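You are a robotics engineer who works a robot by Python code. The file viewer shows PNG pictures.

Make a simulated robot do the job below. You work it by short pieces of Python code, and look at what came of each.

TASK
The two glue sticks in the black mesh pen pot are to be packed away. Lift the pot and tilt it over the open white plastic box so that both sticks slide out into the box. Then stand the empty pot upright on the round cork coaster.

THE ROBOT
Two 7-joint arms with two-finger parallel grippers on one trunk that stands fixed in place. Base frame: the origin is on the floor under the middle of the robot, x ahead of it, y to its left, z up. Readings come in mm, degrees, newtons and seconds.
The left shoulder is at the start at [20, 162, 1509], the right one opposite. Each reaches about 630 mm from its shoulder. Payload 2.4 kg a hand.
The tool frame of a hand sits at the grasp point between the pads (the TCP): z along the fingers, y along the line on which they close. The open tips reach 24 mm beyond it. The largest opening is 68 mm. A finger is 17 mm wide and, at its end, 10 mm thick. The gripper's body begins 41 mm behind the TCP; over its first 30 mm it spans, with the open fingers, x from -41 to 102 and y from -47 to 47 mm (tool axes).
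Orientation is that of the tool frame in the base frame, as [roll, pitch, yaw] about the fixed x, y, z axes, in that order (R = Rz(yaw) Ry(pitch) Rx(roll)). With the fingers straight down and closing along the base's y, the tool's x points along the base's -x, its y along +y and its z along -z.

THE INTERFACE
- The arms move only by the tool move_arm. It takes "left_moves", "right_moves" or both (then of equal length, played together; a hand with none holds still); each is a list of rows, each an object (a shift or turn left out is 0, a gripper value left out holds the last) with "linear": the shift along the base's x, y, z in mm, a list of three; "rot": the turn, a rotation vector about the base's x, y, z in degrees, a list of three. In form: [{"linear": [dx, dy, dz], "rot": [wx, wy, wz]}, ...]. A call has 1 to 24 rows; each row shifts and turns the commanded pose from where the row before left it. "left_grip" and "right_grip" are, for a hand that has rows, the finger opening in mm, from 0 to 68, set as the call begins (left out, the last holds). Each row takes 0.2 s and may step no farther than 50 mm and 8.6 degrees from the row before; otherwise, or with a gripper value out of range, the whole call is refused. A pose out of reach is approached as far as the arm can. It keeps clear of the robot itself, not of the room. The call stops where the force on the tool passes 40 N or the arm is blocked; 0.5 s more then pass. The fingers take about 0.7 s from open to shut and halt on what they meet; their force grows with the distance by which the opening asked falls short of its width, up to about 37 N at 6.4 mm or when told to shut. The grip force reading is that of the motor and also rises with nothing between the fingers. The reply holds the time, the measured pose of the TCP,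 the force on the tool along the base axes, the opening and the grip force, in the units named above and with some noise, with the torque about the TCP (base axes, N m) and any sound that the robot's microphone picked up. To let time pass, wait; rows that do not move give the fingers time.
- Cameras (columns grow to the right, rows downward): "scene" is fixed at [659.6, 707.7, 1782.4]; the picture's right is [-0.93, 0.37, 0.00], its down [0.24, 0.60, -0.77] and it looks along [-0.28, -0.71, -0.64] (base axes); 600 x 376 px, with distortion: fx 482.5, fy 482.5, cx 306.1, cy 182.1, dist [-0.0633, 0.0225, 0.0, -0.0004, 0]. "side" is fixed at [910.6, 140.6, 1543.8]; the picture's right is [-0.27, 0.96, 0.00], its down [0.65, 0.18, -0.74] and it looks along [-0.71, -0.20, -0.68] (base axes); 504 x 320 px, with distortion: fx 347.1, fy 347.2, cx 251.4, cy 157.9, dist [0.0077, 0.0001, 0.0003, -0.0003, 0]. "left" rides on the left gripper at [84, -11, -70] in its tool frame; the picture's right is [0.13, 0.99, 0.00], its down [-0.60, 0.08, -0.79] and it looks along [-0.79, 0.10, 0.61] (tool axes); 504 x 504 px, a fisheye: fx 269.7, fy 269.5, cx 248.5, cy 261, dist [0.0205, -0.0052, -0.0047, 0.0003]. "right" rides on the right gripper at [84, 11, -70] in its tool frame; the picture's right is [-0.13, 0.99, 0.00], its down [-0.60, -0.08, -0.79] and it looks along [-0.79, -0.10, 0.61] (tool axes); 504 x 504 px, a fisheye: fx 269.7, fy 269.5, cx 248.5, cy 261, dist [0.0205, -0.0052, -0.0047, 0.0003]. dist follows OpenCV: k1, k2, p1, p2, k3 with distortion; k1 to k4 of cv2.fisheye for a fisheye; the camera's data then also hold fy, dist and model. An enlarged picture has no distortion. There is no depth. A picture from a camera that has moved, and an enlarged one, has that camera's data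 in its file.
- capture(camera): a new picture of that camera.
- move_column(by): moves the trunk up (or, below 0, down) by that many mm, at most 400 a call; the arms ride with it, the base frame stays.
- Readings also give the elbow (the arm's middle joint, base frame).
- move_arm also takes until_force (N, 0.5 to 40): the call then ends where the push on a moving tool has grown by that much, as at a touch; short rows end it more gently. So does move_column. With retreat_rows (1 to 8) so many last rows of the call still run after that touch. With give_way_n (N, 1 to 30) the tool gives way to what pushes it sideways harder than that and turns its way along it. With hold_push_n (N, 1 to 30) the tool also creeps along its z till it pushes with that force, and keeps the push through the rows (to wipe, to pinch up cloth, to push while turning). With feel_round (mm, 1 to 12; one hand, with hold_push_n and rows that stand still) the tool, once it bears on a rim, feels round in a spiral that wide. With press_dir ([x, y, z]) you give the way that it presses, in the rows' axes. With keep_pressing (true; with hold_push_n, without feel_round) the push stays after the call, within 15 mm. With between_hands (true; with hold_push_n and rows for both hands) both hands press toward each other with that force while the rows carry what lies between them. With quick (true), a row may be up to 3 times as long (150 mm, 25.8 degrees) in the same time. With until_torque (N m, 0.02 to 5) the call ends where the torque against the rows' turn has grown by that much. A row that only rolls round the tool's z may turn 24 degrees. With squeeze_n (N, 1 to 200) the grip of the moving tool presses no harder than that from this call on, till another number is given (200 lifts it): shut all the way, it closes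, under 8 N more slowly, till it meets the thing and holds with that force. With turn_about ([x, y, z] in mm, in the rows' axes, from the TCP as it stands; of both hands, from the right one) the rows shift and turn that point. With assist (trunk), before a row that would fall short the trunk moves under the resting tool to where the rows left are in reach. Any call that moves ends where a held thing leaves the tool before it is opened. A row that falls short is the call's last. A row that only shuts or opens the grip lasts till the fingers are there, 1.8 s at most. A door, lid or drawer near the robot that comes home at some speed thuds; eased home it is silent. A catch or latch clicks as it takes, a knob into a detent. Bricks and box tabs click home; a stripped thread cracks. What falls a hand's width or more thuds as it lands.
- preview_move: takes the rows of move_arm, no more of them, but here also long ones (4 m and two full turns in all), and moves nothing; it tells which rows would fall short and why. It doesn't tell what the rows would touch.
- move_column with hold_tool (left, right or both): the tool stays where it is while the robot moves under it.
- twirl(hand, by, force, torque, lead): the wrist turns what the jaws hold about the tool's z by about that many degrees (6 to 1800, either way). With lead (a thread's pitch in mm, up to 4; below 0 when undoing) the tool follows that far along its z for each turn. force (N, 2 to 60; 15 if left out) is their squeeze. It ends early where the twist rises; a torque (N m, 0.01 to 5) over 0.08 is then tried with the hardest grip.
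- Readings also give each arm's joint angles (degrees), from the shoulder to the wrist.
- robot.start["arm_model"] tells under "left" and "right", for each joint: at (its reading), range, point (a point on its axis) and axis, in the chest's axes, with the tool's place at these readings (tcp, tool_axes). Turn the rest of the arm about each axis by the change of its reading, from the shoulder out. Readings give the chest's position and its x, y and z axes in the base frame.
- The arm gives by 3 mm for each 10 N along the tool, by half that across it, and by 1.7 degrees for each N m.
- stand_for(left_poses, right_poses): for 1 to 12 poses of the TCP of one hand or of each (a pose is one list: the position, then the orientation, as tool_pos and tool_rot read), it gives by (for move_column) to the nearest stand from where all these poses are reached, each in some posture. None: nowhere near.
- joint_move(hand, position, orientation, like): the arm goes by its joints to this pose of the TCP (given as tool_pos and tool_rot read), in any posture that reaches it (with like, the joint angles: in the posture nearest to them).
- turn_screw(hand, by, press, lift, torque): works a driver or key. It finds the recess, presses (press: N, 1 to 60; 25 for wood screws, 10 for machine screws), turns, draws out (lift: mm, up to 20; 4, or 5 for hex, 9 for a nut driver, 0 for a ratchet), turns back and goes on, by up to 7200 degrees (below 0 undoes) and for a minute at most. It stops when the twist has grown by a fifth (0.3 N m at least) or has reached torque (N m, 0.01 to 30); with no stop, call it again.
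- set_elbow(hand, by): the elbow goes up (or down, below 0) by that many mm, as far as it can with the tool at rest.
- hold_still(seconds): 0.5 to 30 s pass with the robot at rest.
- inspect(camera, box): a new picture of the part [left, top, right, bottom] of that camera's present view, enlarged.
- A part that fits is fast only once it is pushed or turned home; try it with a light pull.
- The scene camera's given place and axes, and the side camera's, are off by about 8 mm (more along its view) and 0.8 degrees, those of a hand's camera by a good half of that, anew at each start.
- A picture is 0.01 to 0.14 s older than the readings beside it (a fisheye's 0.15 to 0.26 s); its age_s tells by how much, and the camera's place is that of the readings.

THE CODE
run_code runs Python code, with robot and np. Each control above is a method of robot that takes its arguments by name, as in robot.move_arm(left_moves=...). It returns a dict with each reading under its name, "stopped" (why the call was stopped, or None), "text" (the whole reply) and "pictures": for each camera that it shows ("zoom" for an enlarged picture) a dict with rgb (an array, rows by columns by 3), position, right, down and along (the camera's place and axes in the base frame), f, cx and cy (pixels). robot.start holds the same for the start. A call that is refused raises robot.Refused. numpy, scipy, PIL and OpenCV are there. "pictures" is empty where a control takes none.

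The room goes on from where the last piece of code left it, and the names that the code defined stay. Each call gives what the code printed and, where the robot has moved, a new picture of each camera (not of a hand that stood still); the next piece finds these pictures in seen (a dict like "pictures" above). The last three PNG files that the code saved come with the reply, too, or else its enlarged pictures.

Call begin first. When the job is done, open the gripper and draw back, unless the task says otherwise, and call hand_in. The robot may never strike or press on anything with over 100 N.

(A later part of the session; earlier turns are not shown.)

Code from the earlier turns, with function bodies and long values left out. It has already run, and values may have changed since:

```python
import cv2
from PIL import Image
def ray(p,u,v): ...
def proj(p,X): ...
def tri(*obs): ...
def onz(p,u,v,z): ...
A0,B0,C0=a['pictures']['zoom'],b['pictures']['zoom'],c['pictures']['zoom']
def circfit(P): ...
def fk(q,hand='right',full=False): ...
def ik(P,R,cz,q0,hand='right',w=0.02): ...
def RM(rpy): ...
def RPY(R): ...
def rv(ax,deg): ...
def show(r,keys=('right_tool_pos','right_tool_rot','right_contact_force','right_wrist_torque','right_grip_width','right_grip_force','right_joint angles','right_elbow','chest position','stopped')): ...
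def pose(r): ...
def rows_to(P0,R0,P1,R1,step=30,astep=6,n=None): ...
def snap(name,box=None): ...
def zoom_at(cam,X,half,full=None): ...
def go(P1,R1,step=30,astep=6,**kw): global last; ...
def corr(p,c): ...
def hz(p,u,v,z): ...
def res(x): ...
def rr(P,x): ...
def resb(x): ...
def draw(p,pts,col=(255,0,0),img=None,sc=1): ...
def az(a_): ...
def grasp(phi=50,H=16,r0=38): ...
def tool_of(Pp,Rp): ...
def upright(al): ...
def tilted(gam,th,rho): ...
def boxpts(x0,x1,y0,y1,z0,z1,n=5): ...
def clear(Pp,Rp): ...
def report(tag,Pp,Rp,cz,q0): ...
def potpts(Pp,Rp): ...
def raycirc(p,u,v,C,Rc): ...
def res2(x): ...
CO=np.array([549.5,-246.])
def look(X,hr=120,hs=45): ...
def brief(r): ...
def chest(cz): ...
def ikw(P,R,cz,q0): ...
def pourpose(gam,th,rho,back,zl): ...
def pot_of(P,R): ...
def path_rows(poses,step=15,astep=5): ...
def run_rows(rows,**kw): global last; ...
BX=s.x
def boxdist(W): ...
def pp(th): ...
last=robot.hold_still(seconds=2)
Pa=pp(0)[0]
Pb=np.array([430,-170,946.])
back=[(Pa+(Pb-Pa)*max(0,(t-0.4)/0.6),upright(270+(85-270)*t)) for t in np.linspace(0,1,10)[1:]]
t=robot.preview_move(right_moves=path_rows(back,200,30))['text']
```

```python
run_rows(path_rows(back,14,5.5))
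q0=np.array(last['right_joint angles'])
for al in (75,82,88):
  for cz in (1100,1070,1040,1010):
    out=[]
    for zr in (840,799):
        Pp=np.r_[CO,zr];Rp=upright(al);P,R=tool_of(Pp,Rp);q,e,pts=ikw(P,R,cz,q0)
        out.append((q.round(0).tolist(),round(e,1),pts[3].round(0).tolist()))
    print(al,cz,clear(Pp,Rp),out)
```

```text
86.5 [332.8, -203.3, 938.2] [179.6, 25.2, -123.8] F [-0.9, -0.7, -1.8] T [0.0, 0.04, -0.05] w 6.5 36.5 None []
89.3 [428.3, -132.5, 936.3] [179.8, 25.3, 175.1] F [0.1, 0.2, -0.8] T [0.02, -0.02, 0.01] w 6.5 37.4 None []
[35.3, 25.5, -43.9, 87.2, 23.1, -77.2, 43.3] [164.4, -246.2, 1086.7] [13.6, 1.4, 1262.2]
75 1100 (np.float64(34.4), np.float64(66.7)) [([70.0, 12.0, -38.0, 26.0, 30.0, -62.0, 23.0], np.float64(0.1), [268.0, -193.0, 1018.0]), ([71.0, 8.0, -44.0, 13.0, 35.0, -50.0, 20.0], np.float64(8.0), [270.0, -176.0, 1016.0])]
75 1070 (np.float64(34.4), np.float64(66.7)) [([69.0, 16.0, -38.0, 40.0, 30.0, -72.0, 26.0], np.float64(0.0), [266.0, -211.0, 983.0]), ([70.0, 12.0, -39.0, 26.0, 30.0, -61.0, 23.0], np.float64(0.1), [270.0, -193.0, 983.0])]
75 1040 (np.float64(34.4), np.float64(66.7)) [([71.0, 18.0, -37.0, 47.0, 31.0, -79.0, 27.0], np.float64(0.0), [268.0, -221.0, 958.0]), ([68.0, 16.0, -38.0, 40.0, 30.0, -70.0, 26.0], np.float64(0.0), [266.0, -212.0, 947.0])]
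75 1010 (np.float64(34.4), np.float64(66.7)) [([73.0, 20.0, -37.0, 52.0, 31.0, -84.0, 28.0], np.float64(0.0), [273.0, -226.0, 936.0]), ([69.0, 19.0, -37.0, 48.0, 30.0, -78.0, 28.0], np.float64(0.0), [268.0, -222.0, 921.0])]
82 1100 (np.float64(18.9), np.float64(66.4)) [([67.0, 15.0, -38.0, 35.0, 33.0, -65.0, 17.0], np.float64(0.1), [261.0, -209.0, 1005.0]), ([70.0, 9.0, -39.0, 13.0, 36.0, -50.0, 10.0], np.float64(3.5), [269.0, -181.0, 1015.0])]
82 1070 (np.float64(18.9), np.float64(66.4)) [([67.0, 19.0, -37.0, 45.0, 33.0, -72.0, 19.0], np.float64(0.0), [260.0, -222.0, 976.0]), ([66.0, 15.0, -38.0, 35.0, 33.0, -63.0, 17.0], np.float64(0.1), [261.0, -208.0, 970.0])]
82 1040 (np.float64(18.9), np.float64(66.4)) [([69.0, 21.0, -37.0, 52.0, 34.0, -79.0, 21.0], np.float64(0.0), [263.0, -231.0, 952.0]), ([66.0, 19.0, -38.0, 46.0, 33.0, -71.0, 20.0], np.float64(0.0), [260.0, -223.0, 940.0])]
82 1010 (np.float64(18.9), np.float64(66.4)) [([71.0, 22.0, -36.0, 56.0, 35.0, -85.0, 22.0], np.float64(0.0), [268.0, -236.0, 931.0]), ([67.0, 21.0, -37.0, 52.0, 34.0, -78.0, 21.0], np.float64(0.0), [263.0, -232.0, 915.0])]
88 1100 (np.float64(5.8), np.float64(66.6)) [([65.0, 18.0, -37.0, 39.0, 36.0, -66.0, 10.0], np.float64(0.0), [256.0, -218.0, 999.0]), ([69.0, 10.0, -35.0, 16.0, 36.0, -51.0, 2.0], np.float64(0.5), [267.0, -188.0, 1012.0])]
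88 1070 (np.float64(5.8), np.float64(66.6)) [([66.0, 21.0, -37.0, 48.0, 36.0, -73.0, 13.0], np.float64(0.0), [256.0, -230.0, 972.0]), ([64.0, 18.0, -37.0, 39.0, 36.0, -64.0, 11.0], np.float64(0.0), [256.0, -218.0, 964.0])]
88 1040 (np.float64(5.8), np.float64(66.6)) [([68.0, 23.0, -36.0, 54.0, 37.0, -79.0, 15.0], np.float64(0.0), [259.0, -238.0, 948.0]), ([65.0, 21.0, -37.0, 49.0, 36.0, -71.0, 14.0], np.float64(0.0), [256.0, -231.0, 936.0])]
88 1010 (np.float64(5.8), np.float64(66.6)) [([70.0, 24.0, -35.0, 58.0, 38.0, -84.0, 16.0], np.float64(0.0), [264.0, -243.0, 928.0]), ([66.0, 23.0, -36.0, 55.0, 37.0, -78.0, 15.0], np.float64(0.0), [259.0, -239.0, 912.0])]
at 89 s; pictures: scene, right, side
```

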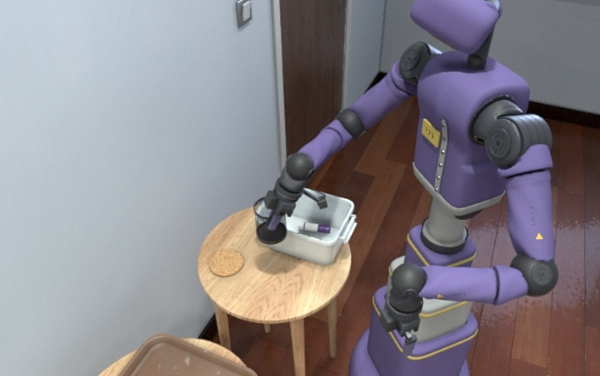

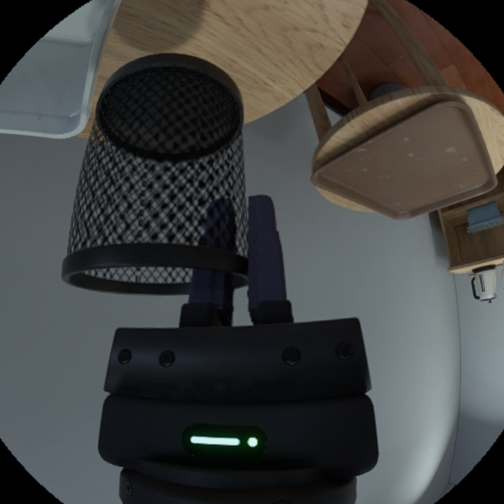

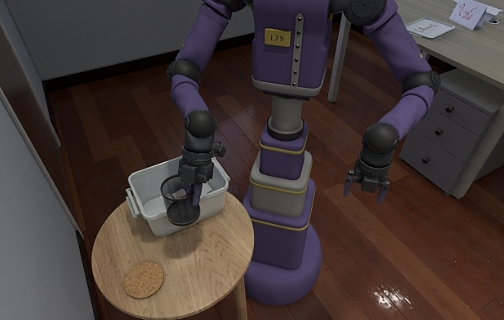

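```python
Pw=np.array([495,-185,946.]);print([clear(Pw-[0,0,h],upright(77)) for h in (0,50,100)])
run_rows(path_rows([(Pw,upright(77))],12,4))
last=robot.move_column(by=-110,hold_tool='right');brief(last);print(last['chest position'],last['right_elbow'])
last=robot.move_column(by=-50);brief(last);print(last['chest position'],last['right_elbow'],last['left_tool_pos'])
```

```text
[(np.float64(124.4), np.float64(51.0)), (np.float64(79.3), np.float64(44.8)), (np.float64(45.8), np.float64(44.8))]
91.8 [500.0, -148.7, 936.1] [179.5, 24.6, 166.9] F [-0.5, 1.1, -1.4] T [0.05, 0.0, 0.02] w 6.5 37.1 None []
[50.1, 13.8, -42.0, 53.1, 23.2, -67.7, 38.3] [216.2, -201.6, 1115.6] [14.1, 1.4, 1262.2]
94.0 [501.1, -148.3, 936.2] [179.5, 24.6, 166.9] F [-0.5, 0.2, -1.0] T [0.02, -0.01, -0.02] w 6.5 37.9 None []
[25.4, 0.5, 1154.5] [235.0, -234.7, 1030.7]
95.2 [499.6, -148.7, 887.3] [-179.8, 24.5, 166.8] F [0.5, -0.9, -2.1] T [0.04, -0.02, 0.0] w 6.5 37.1 None []
[31.6, 0.9, 1100.8] [233.7, -207.0, 956.8] [290.9, 247.1, 752.0]
at 95 s; pictures: scene, right, left, side
```

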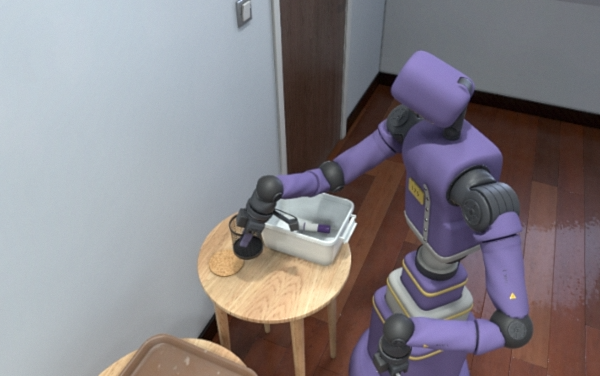

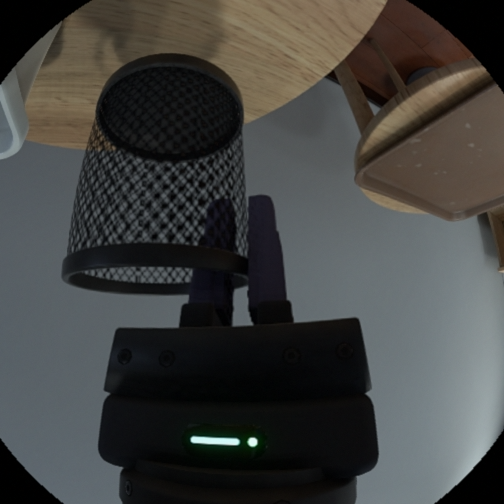

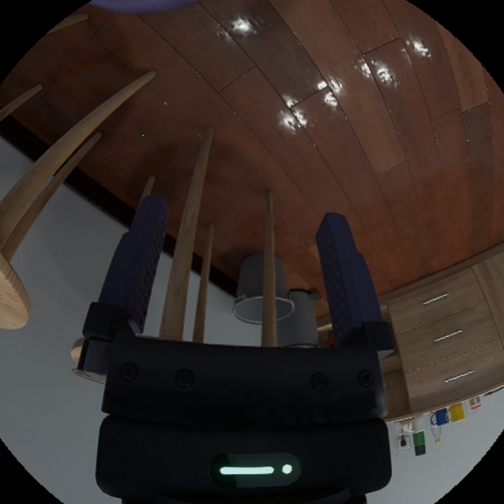

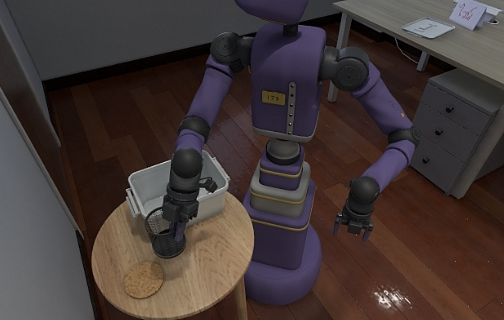

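```python
run_rows(path_rows([(np.array([522,-215,897.]),upright(77))],10,4))
last=robot.move_column(by=-45);brief(last);print(last['chest position'],last['right_elbow'])
t=robot.preview_move(right_moves=path_rows([(np.r_[CO,835],upright(77)),(np.r_[CO,794],upright(77))],30,10))['text'];print(t)
if 'every row' in t:
    run_rows(path_rows([(np.r_[CO,835],upright(77)),(np.r_[CO,815],upright(77))],7,3))
    last=robot.hold_still(seconds=1);brief(last);print(pot_of(*pose(last)))
    o=look(np.r_[CO,735],hr=110,hs=45)
```

```text
96.5 [527.0, -178.5, 886.3] [179.6, 25.3, 167.1] F [-0.7, 0.3, -0.4] T [0.04, -0.02, -0.02] w 6.5 37.2 None []
[58.3, 15.1, -24.6, 67.9, 18.6, -89.8, 27.8] [242.9, -211.6, 974.2] [32.0, 0.7, 1100.8]
97.6 [526.8, -177.5, 840.9] [179.7, 25.4, 167.1] F [-0.4, 0.3, -1.1] T [0.04, -0.05, 0.04] w 6.5 37.1 None []
[37.5, 0.5, 1054.7] [245.1, -200.2, 917.8]
every row is in reach
99.9 [554.3, -209.3, 803.8] [179.7, 25.1, 166.7] F [0.1, 0.0, -1.9] T [0.01, 0.0, 0.06] w 6.5 36.4 None []
[62.1, 11.1, -15.2, 49.1, 12.1, -77.1, 17.3] [262.8, -202.1, 937.7] [38.0, 0.3, 1054.6]
100.9 [554.2, -209.2, 804.2] [179.7, 25.1, 166.7] F [0.09, 0.18, -0.91] T [0.03, -0.03, 0.01] w 6.5 37.0 None []
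(array([ 549.4042696 , -246.42770281,  814.48875457]), array([[ 0.22690787, -0.97391321, -0.00242402],
       [ 0.97391111,  0.22691404, -0.00267778],
       [ 0.00315797, -0.00175317,  0.99999348]]))
at 101 s; pictures: scene, right, left, side, a.png, b.png
```

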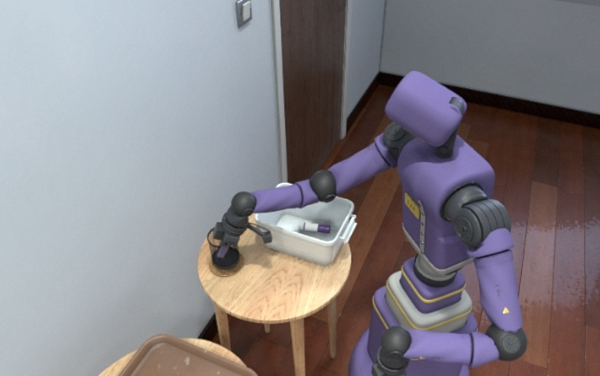

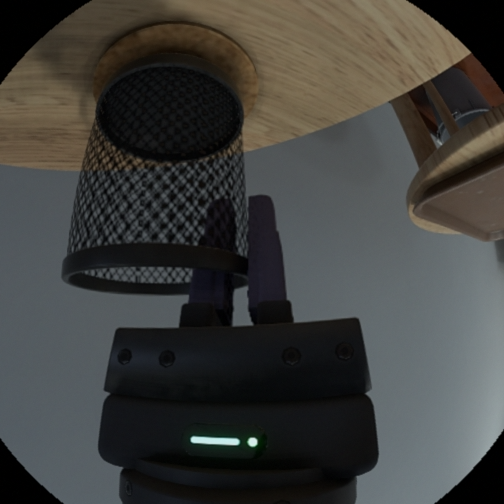

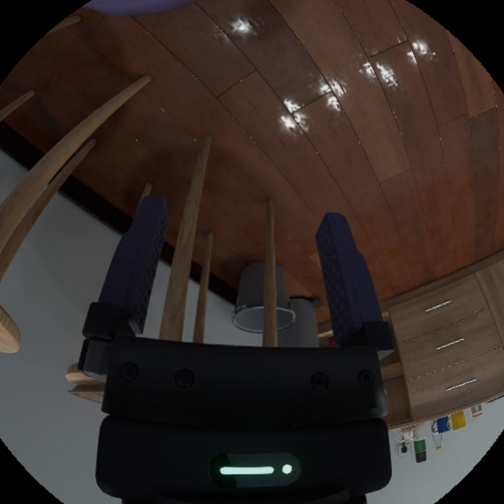

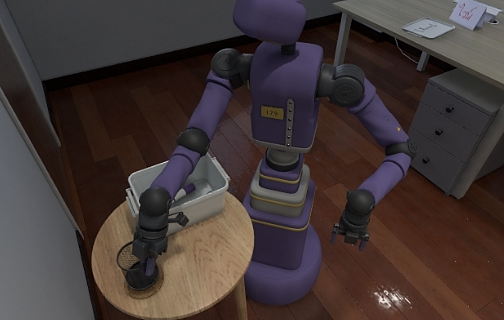

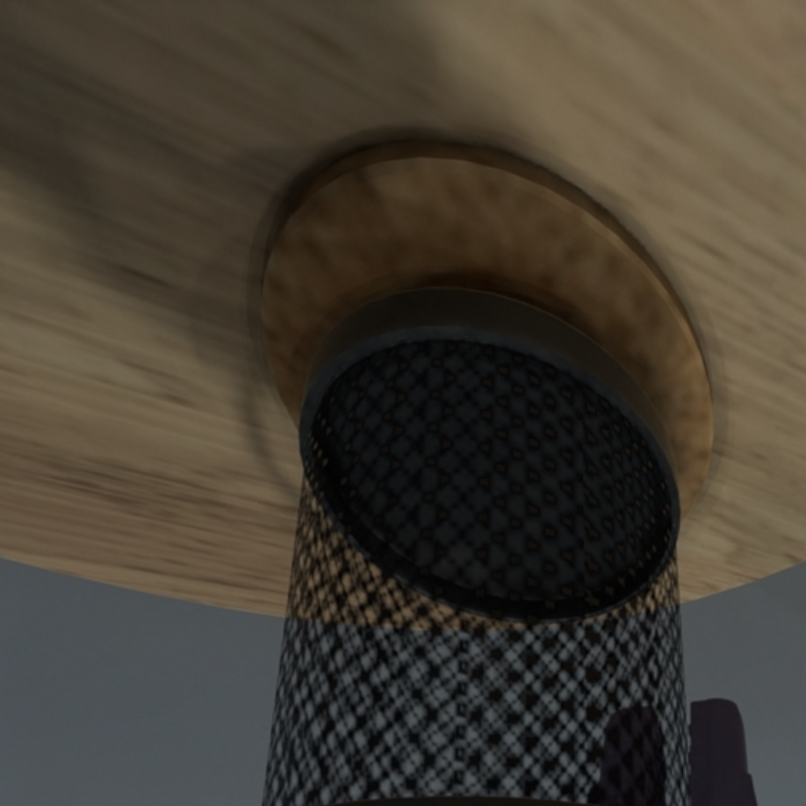

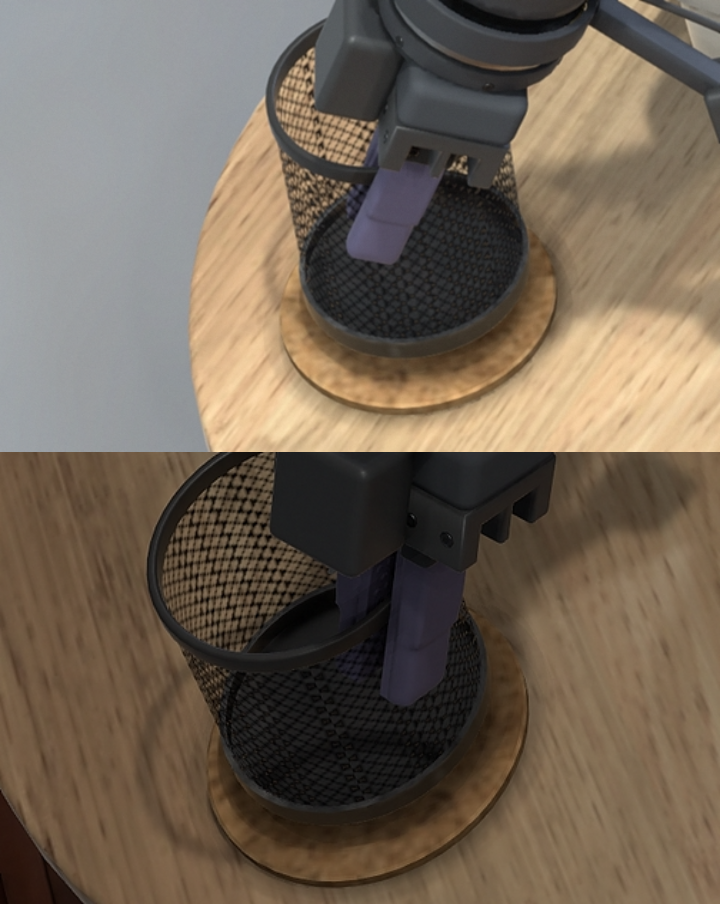

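```python
last=robot.move_arm(right_moves=[{'linear':[0,0,-3]}]*3+[{'linear':[0,0,-1]}]*11,until_force=2.5);brief(last)
last=robot.hold_still(seconds=1);brief(last)
o=look(np.r_[CO,725],hr=110,hs=45)
```

```text
103.1 [555.0, -209.0, 790.7] [179.8, 25.1, 166.7] F [-0.4, -0.7, -0.1] T [0.01, 0.04, -0.01] w 6.5 37.0 stopped in row 8 (right hand): the force on the tool changed by as much as was asked; the commanded pose now lies on the row's line, as far along as the tool got []
104.1 [555.0, -209.0, 790.7] [179.8, 25.1, 166.7] F [0.1, 0.04, 0.37] T [0.03, 0.03, 0.0] w 6.5 37.0 None []
at 104 s; pictures: scene, right, side, a.png, b.png
```

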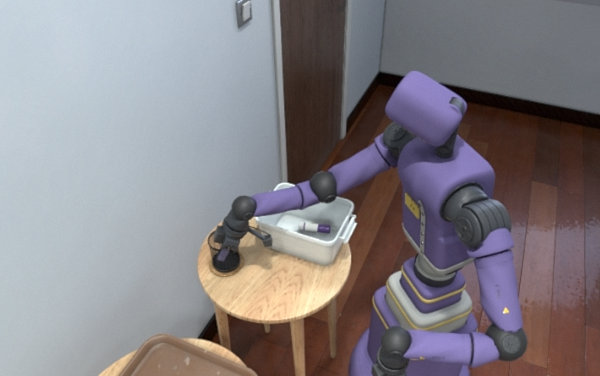

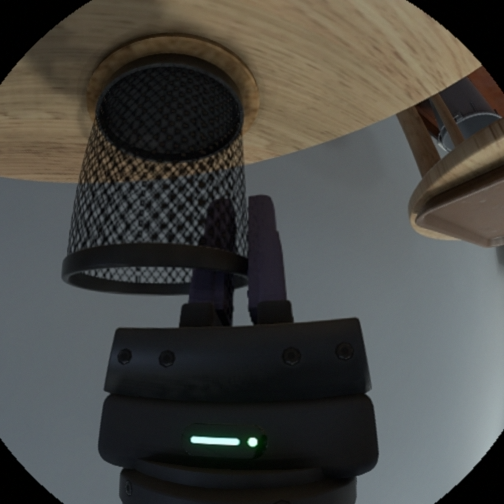

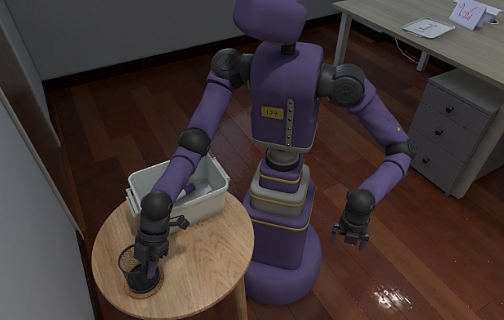

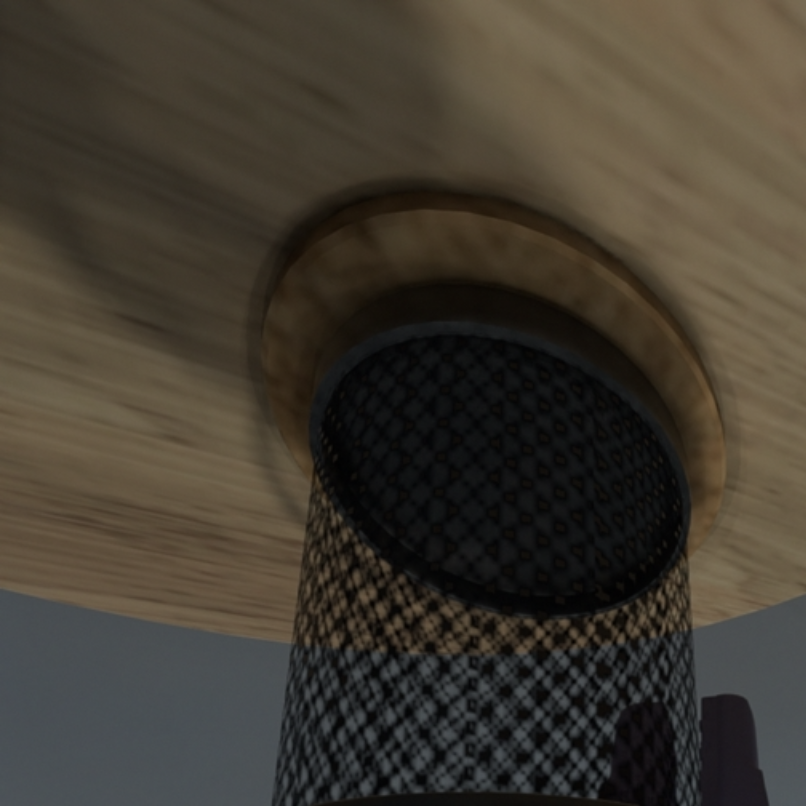

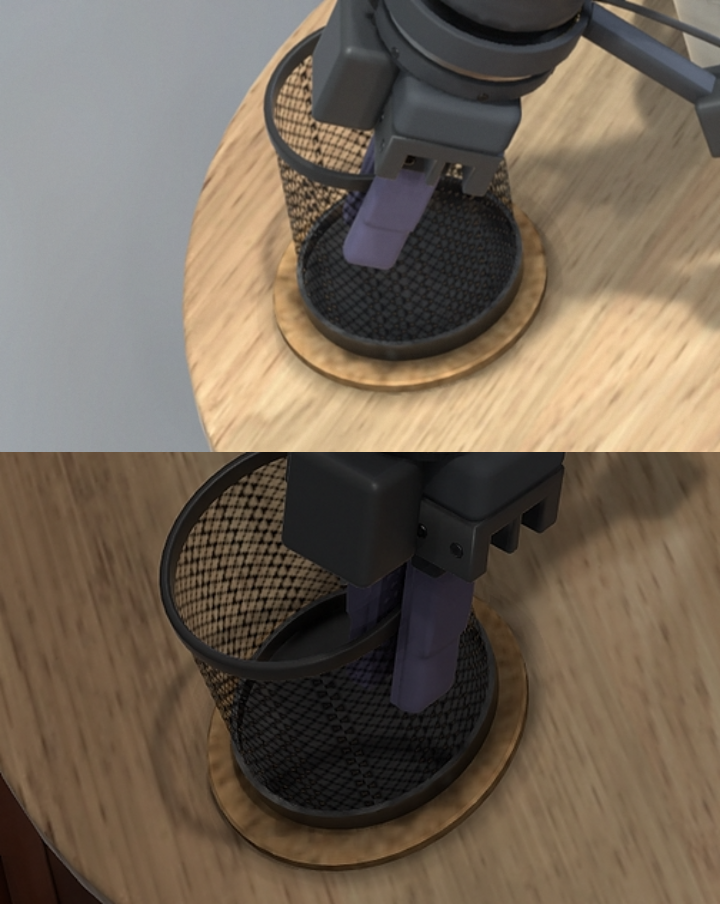

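```python
last=robot.move_arm(right_moves=[{'linear':[0,0,0]}]*5,right_grip=26);brief(last)
last=robot.move_arm(right_moves=[{'linear':[0,0,6]}]*10,until_force=4);brief(last)
o=look(np.r_[CO,750],hr=130,hs=55)
```

```text
105.5 [554.7, -208.9, 792.1] [179.7, 24.9, 166.8] F [-0.18, -0.03, -0.06] T [0.01, 0.0, 0.01] w 26.4 0.0 None []
108.2 [554.6, -209.1, 851.5] [179.7, 24.9, 166.8] F [0.0, 0.0, -0.1] T [-0.01, -0.02, -0.04] w 26.4 0.0 None []
at 108 s; pictures: scene, right, side, a.png, b.png
```

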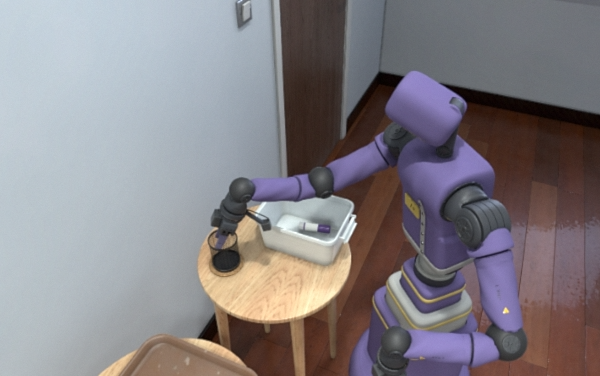

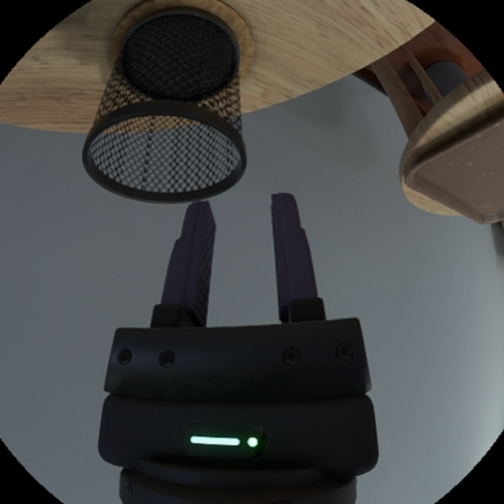

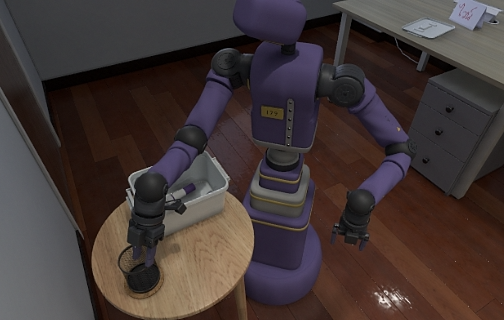

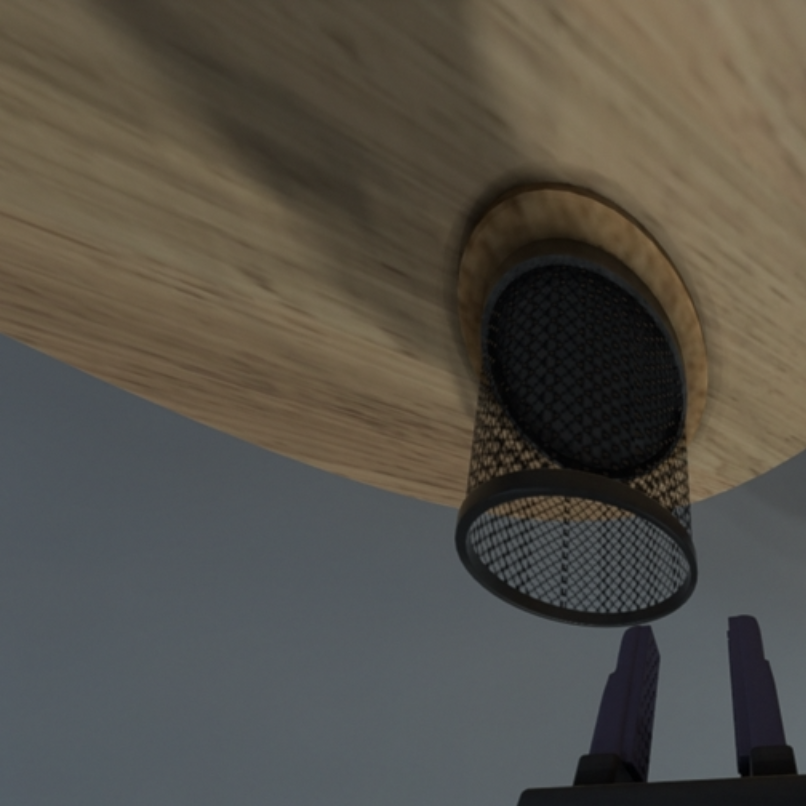

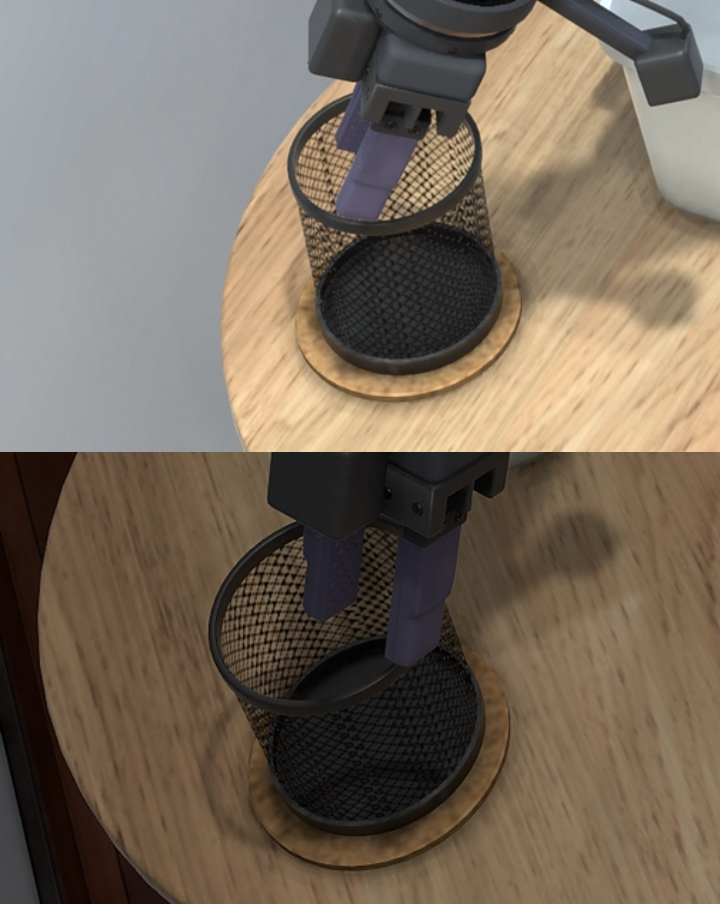

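```python
last=robot.move_column(by=260);brief(last);print(last['chest position'])
go([270,-280,1040],RM([180,0,180]),right_grip=68)
last=robot.hold_still(seconds=2)
f=robot.capture(camera='right')['pictures']['right']
z=zoom_at('right',[340,-245,720],130,f)
Image.fromarray(cv2.resize(z['rgb'],None,fx=1.6,fy=1.6)).save('a.png')
s1=robot.inspect(camera='scene',box=[190,170,370,330])['pictures']['zoom'];s2=robot.inspect(camera='side',box=[85,140,265,320])['pictures']['zoom']
Image.fromarray(np.vstack([np.hstack([A0['rgb'],s1['rgb']]),cv2.resize(np.hstack([B0['rgb'],s2['rgb']]),(1200,380))])).save('b.png')
```

```text
112.0 [558.8, -210.1, 1110.1] [179.7, 24.9, 166.8] F [-0.5, 0.5, 0.8] T [0.01, -0.01, -0.04] w 26.4 0.1 None []
[12.3, 1.5, 1316.3]
{'right_tool_pos': [266.6, -279.8, 1040.2], 'right_tool_rot': [-179.6, -0.1, 179.9], 'right_contact_force': [-0.3, 0.1, 0.5], 'right_wrist_torque': [0.01, 0.02, -0.01], 'right_grip_width': 67.8, 'right_grip_force': 0.1, 'right_joint angles': [2.1, 45.9, 0.2, 117.3, 49.4, -109.5, 20.4], 'right_elbow': [55.8, -332.7, 1147.6], 'chest position': [9.3, 0.9, 1316.8], 'stopped': None}
at 117 s; pictures: scene, right, left, side, a.png, b.png
```

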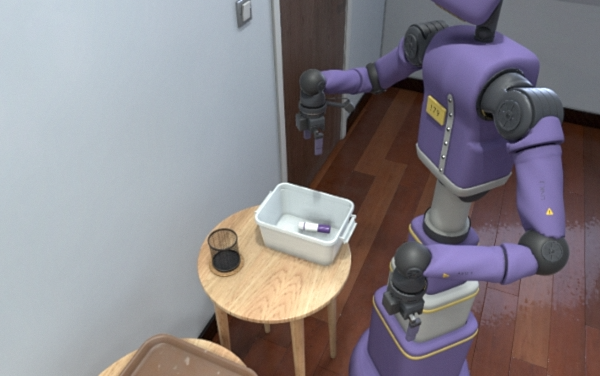

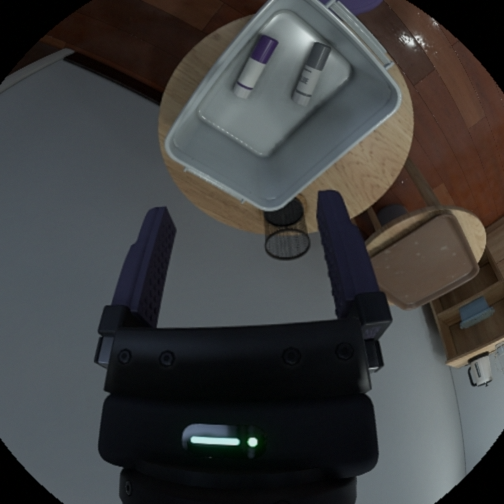

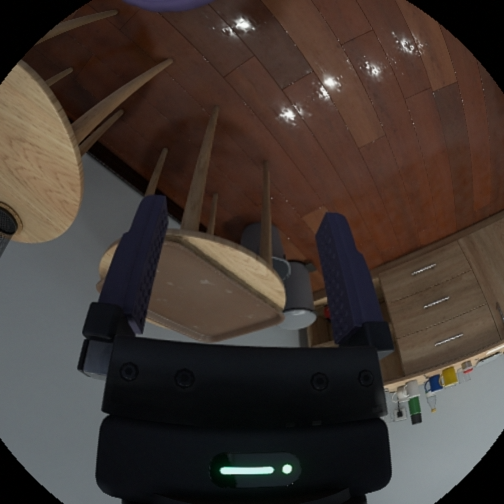

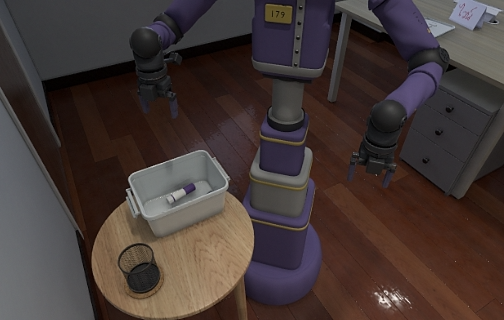

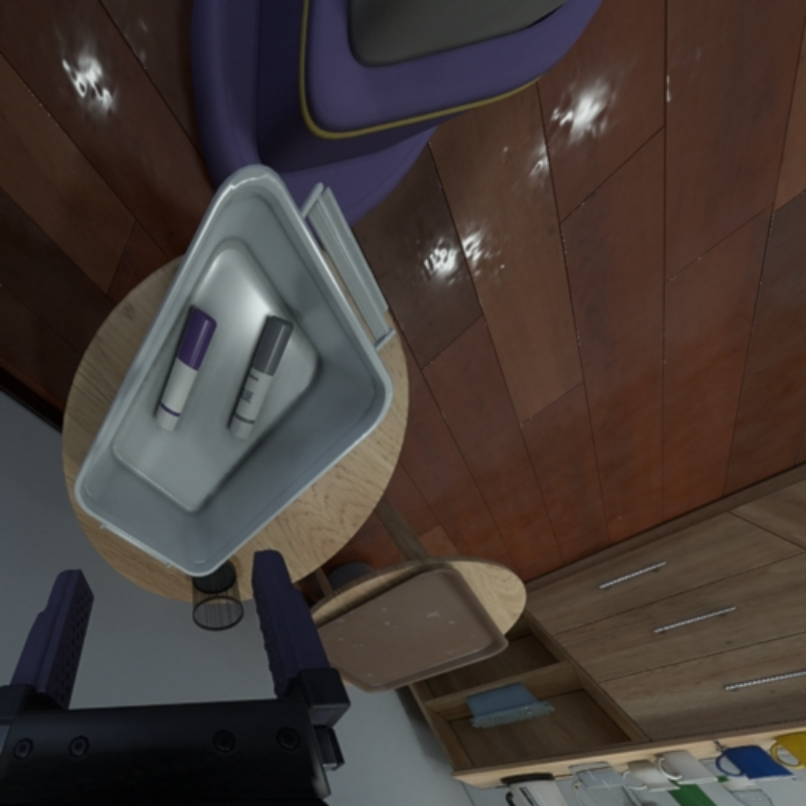

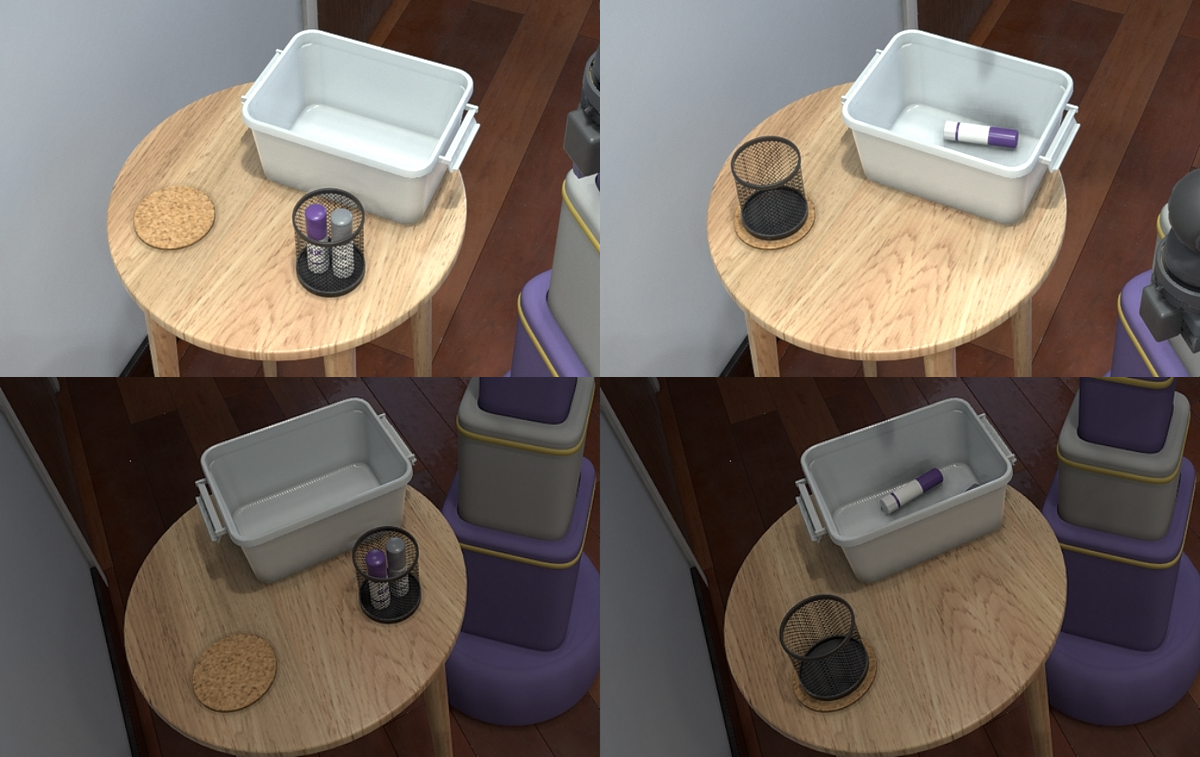

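Request:
hand_in()

```text
Handed in.
```

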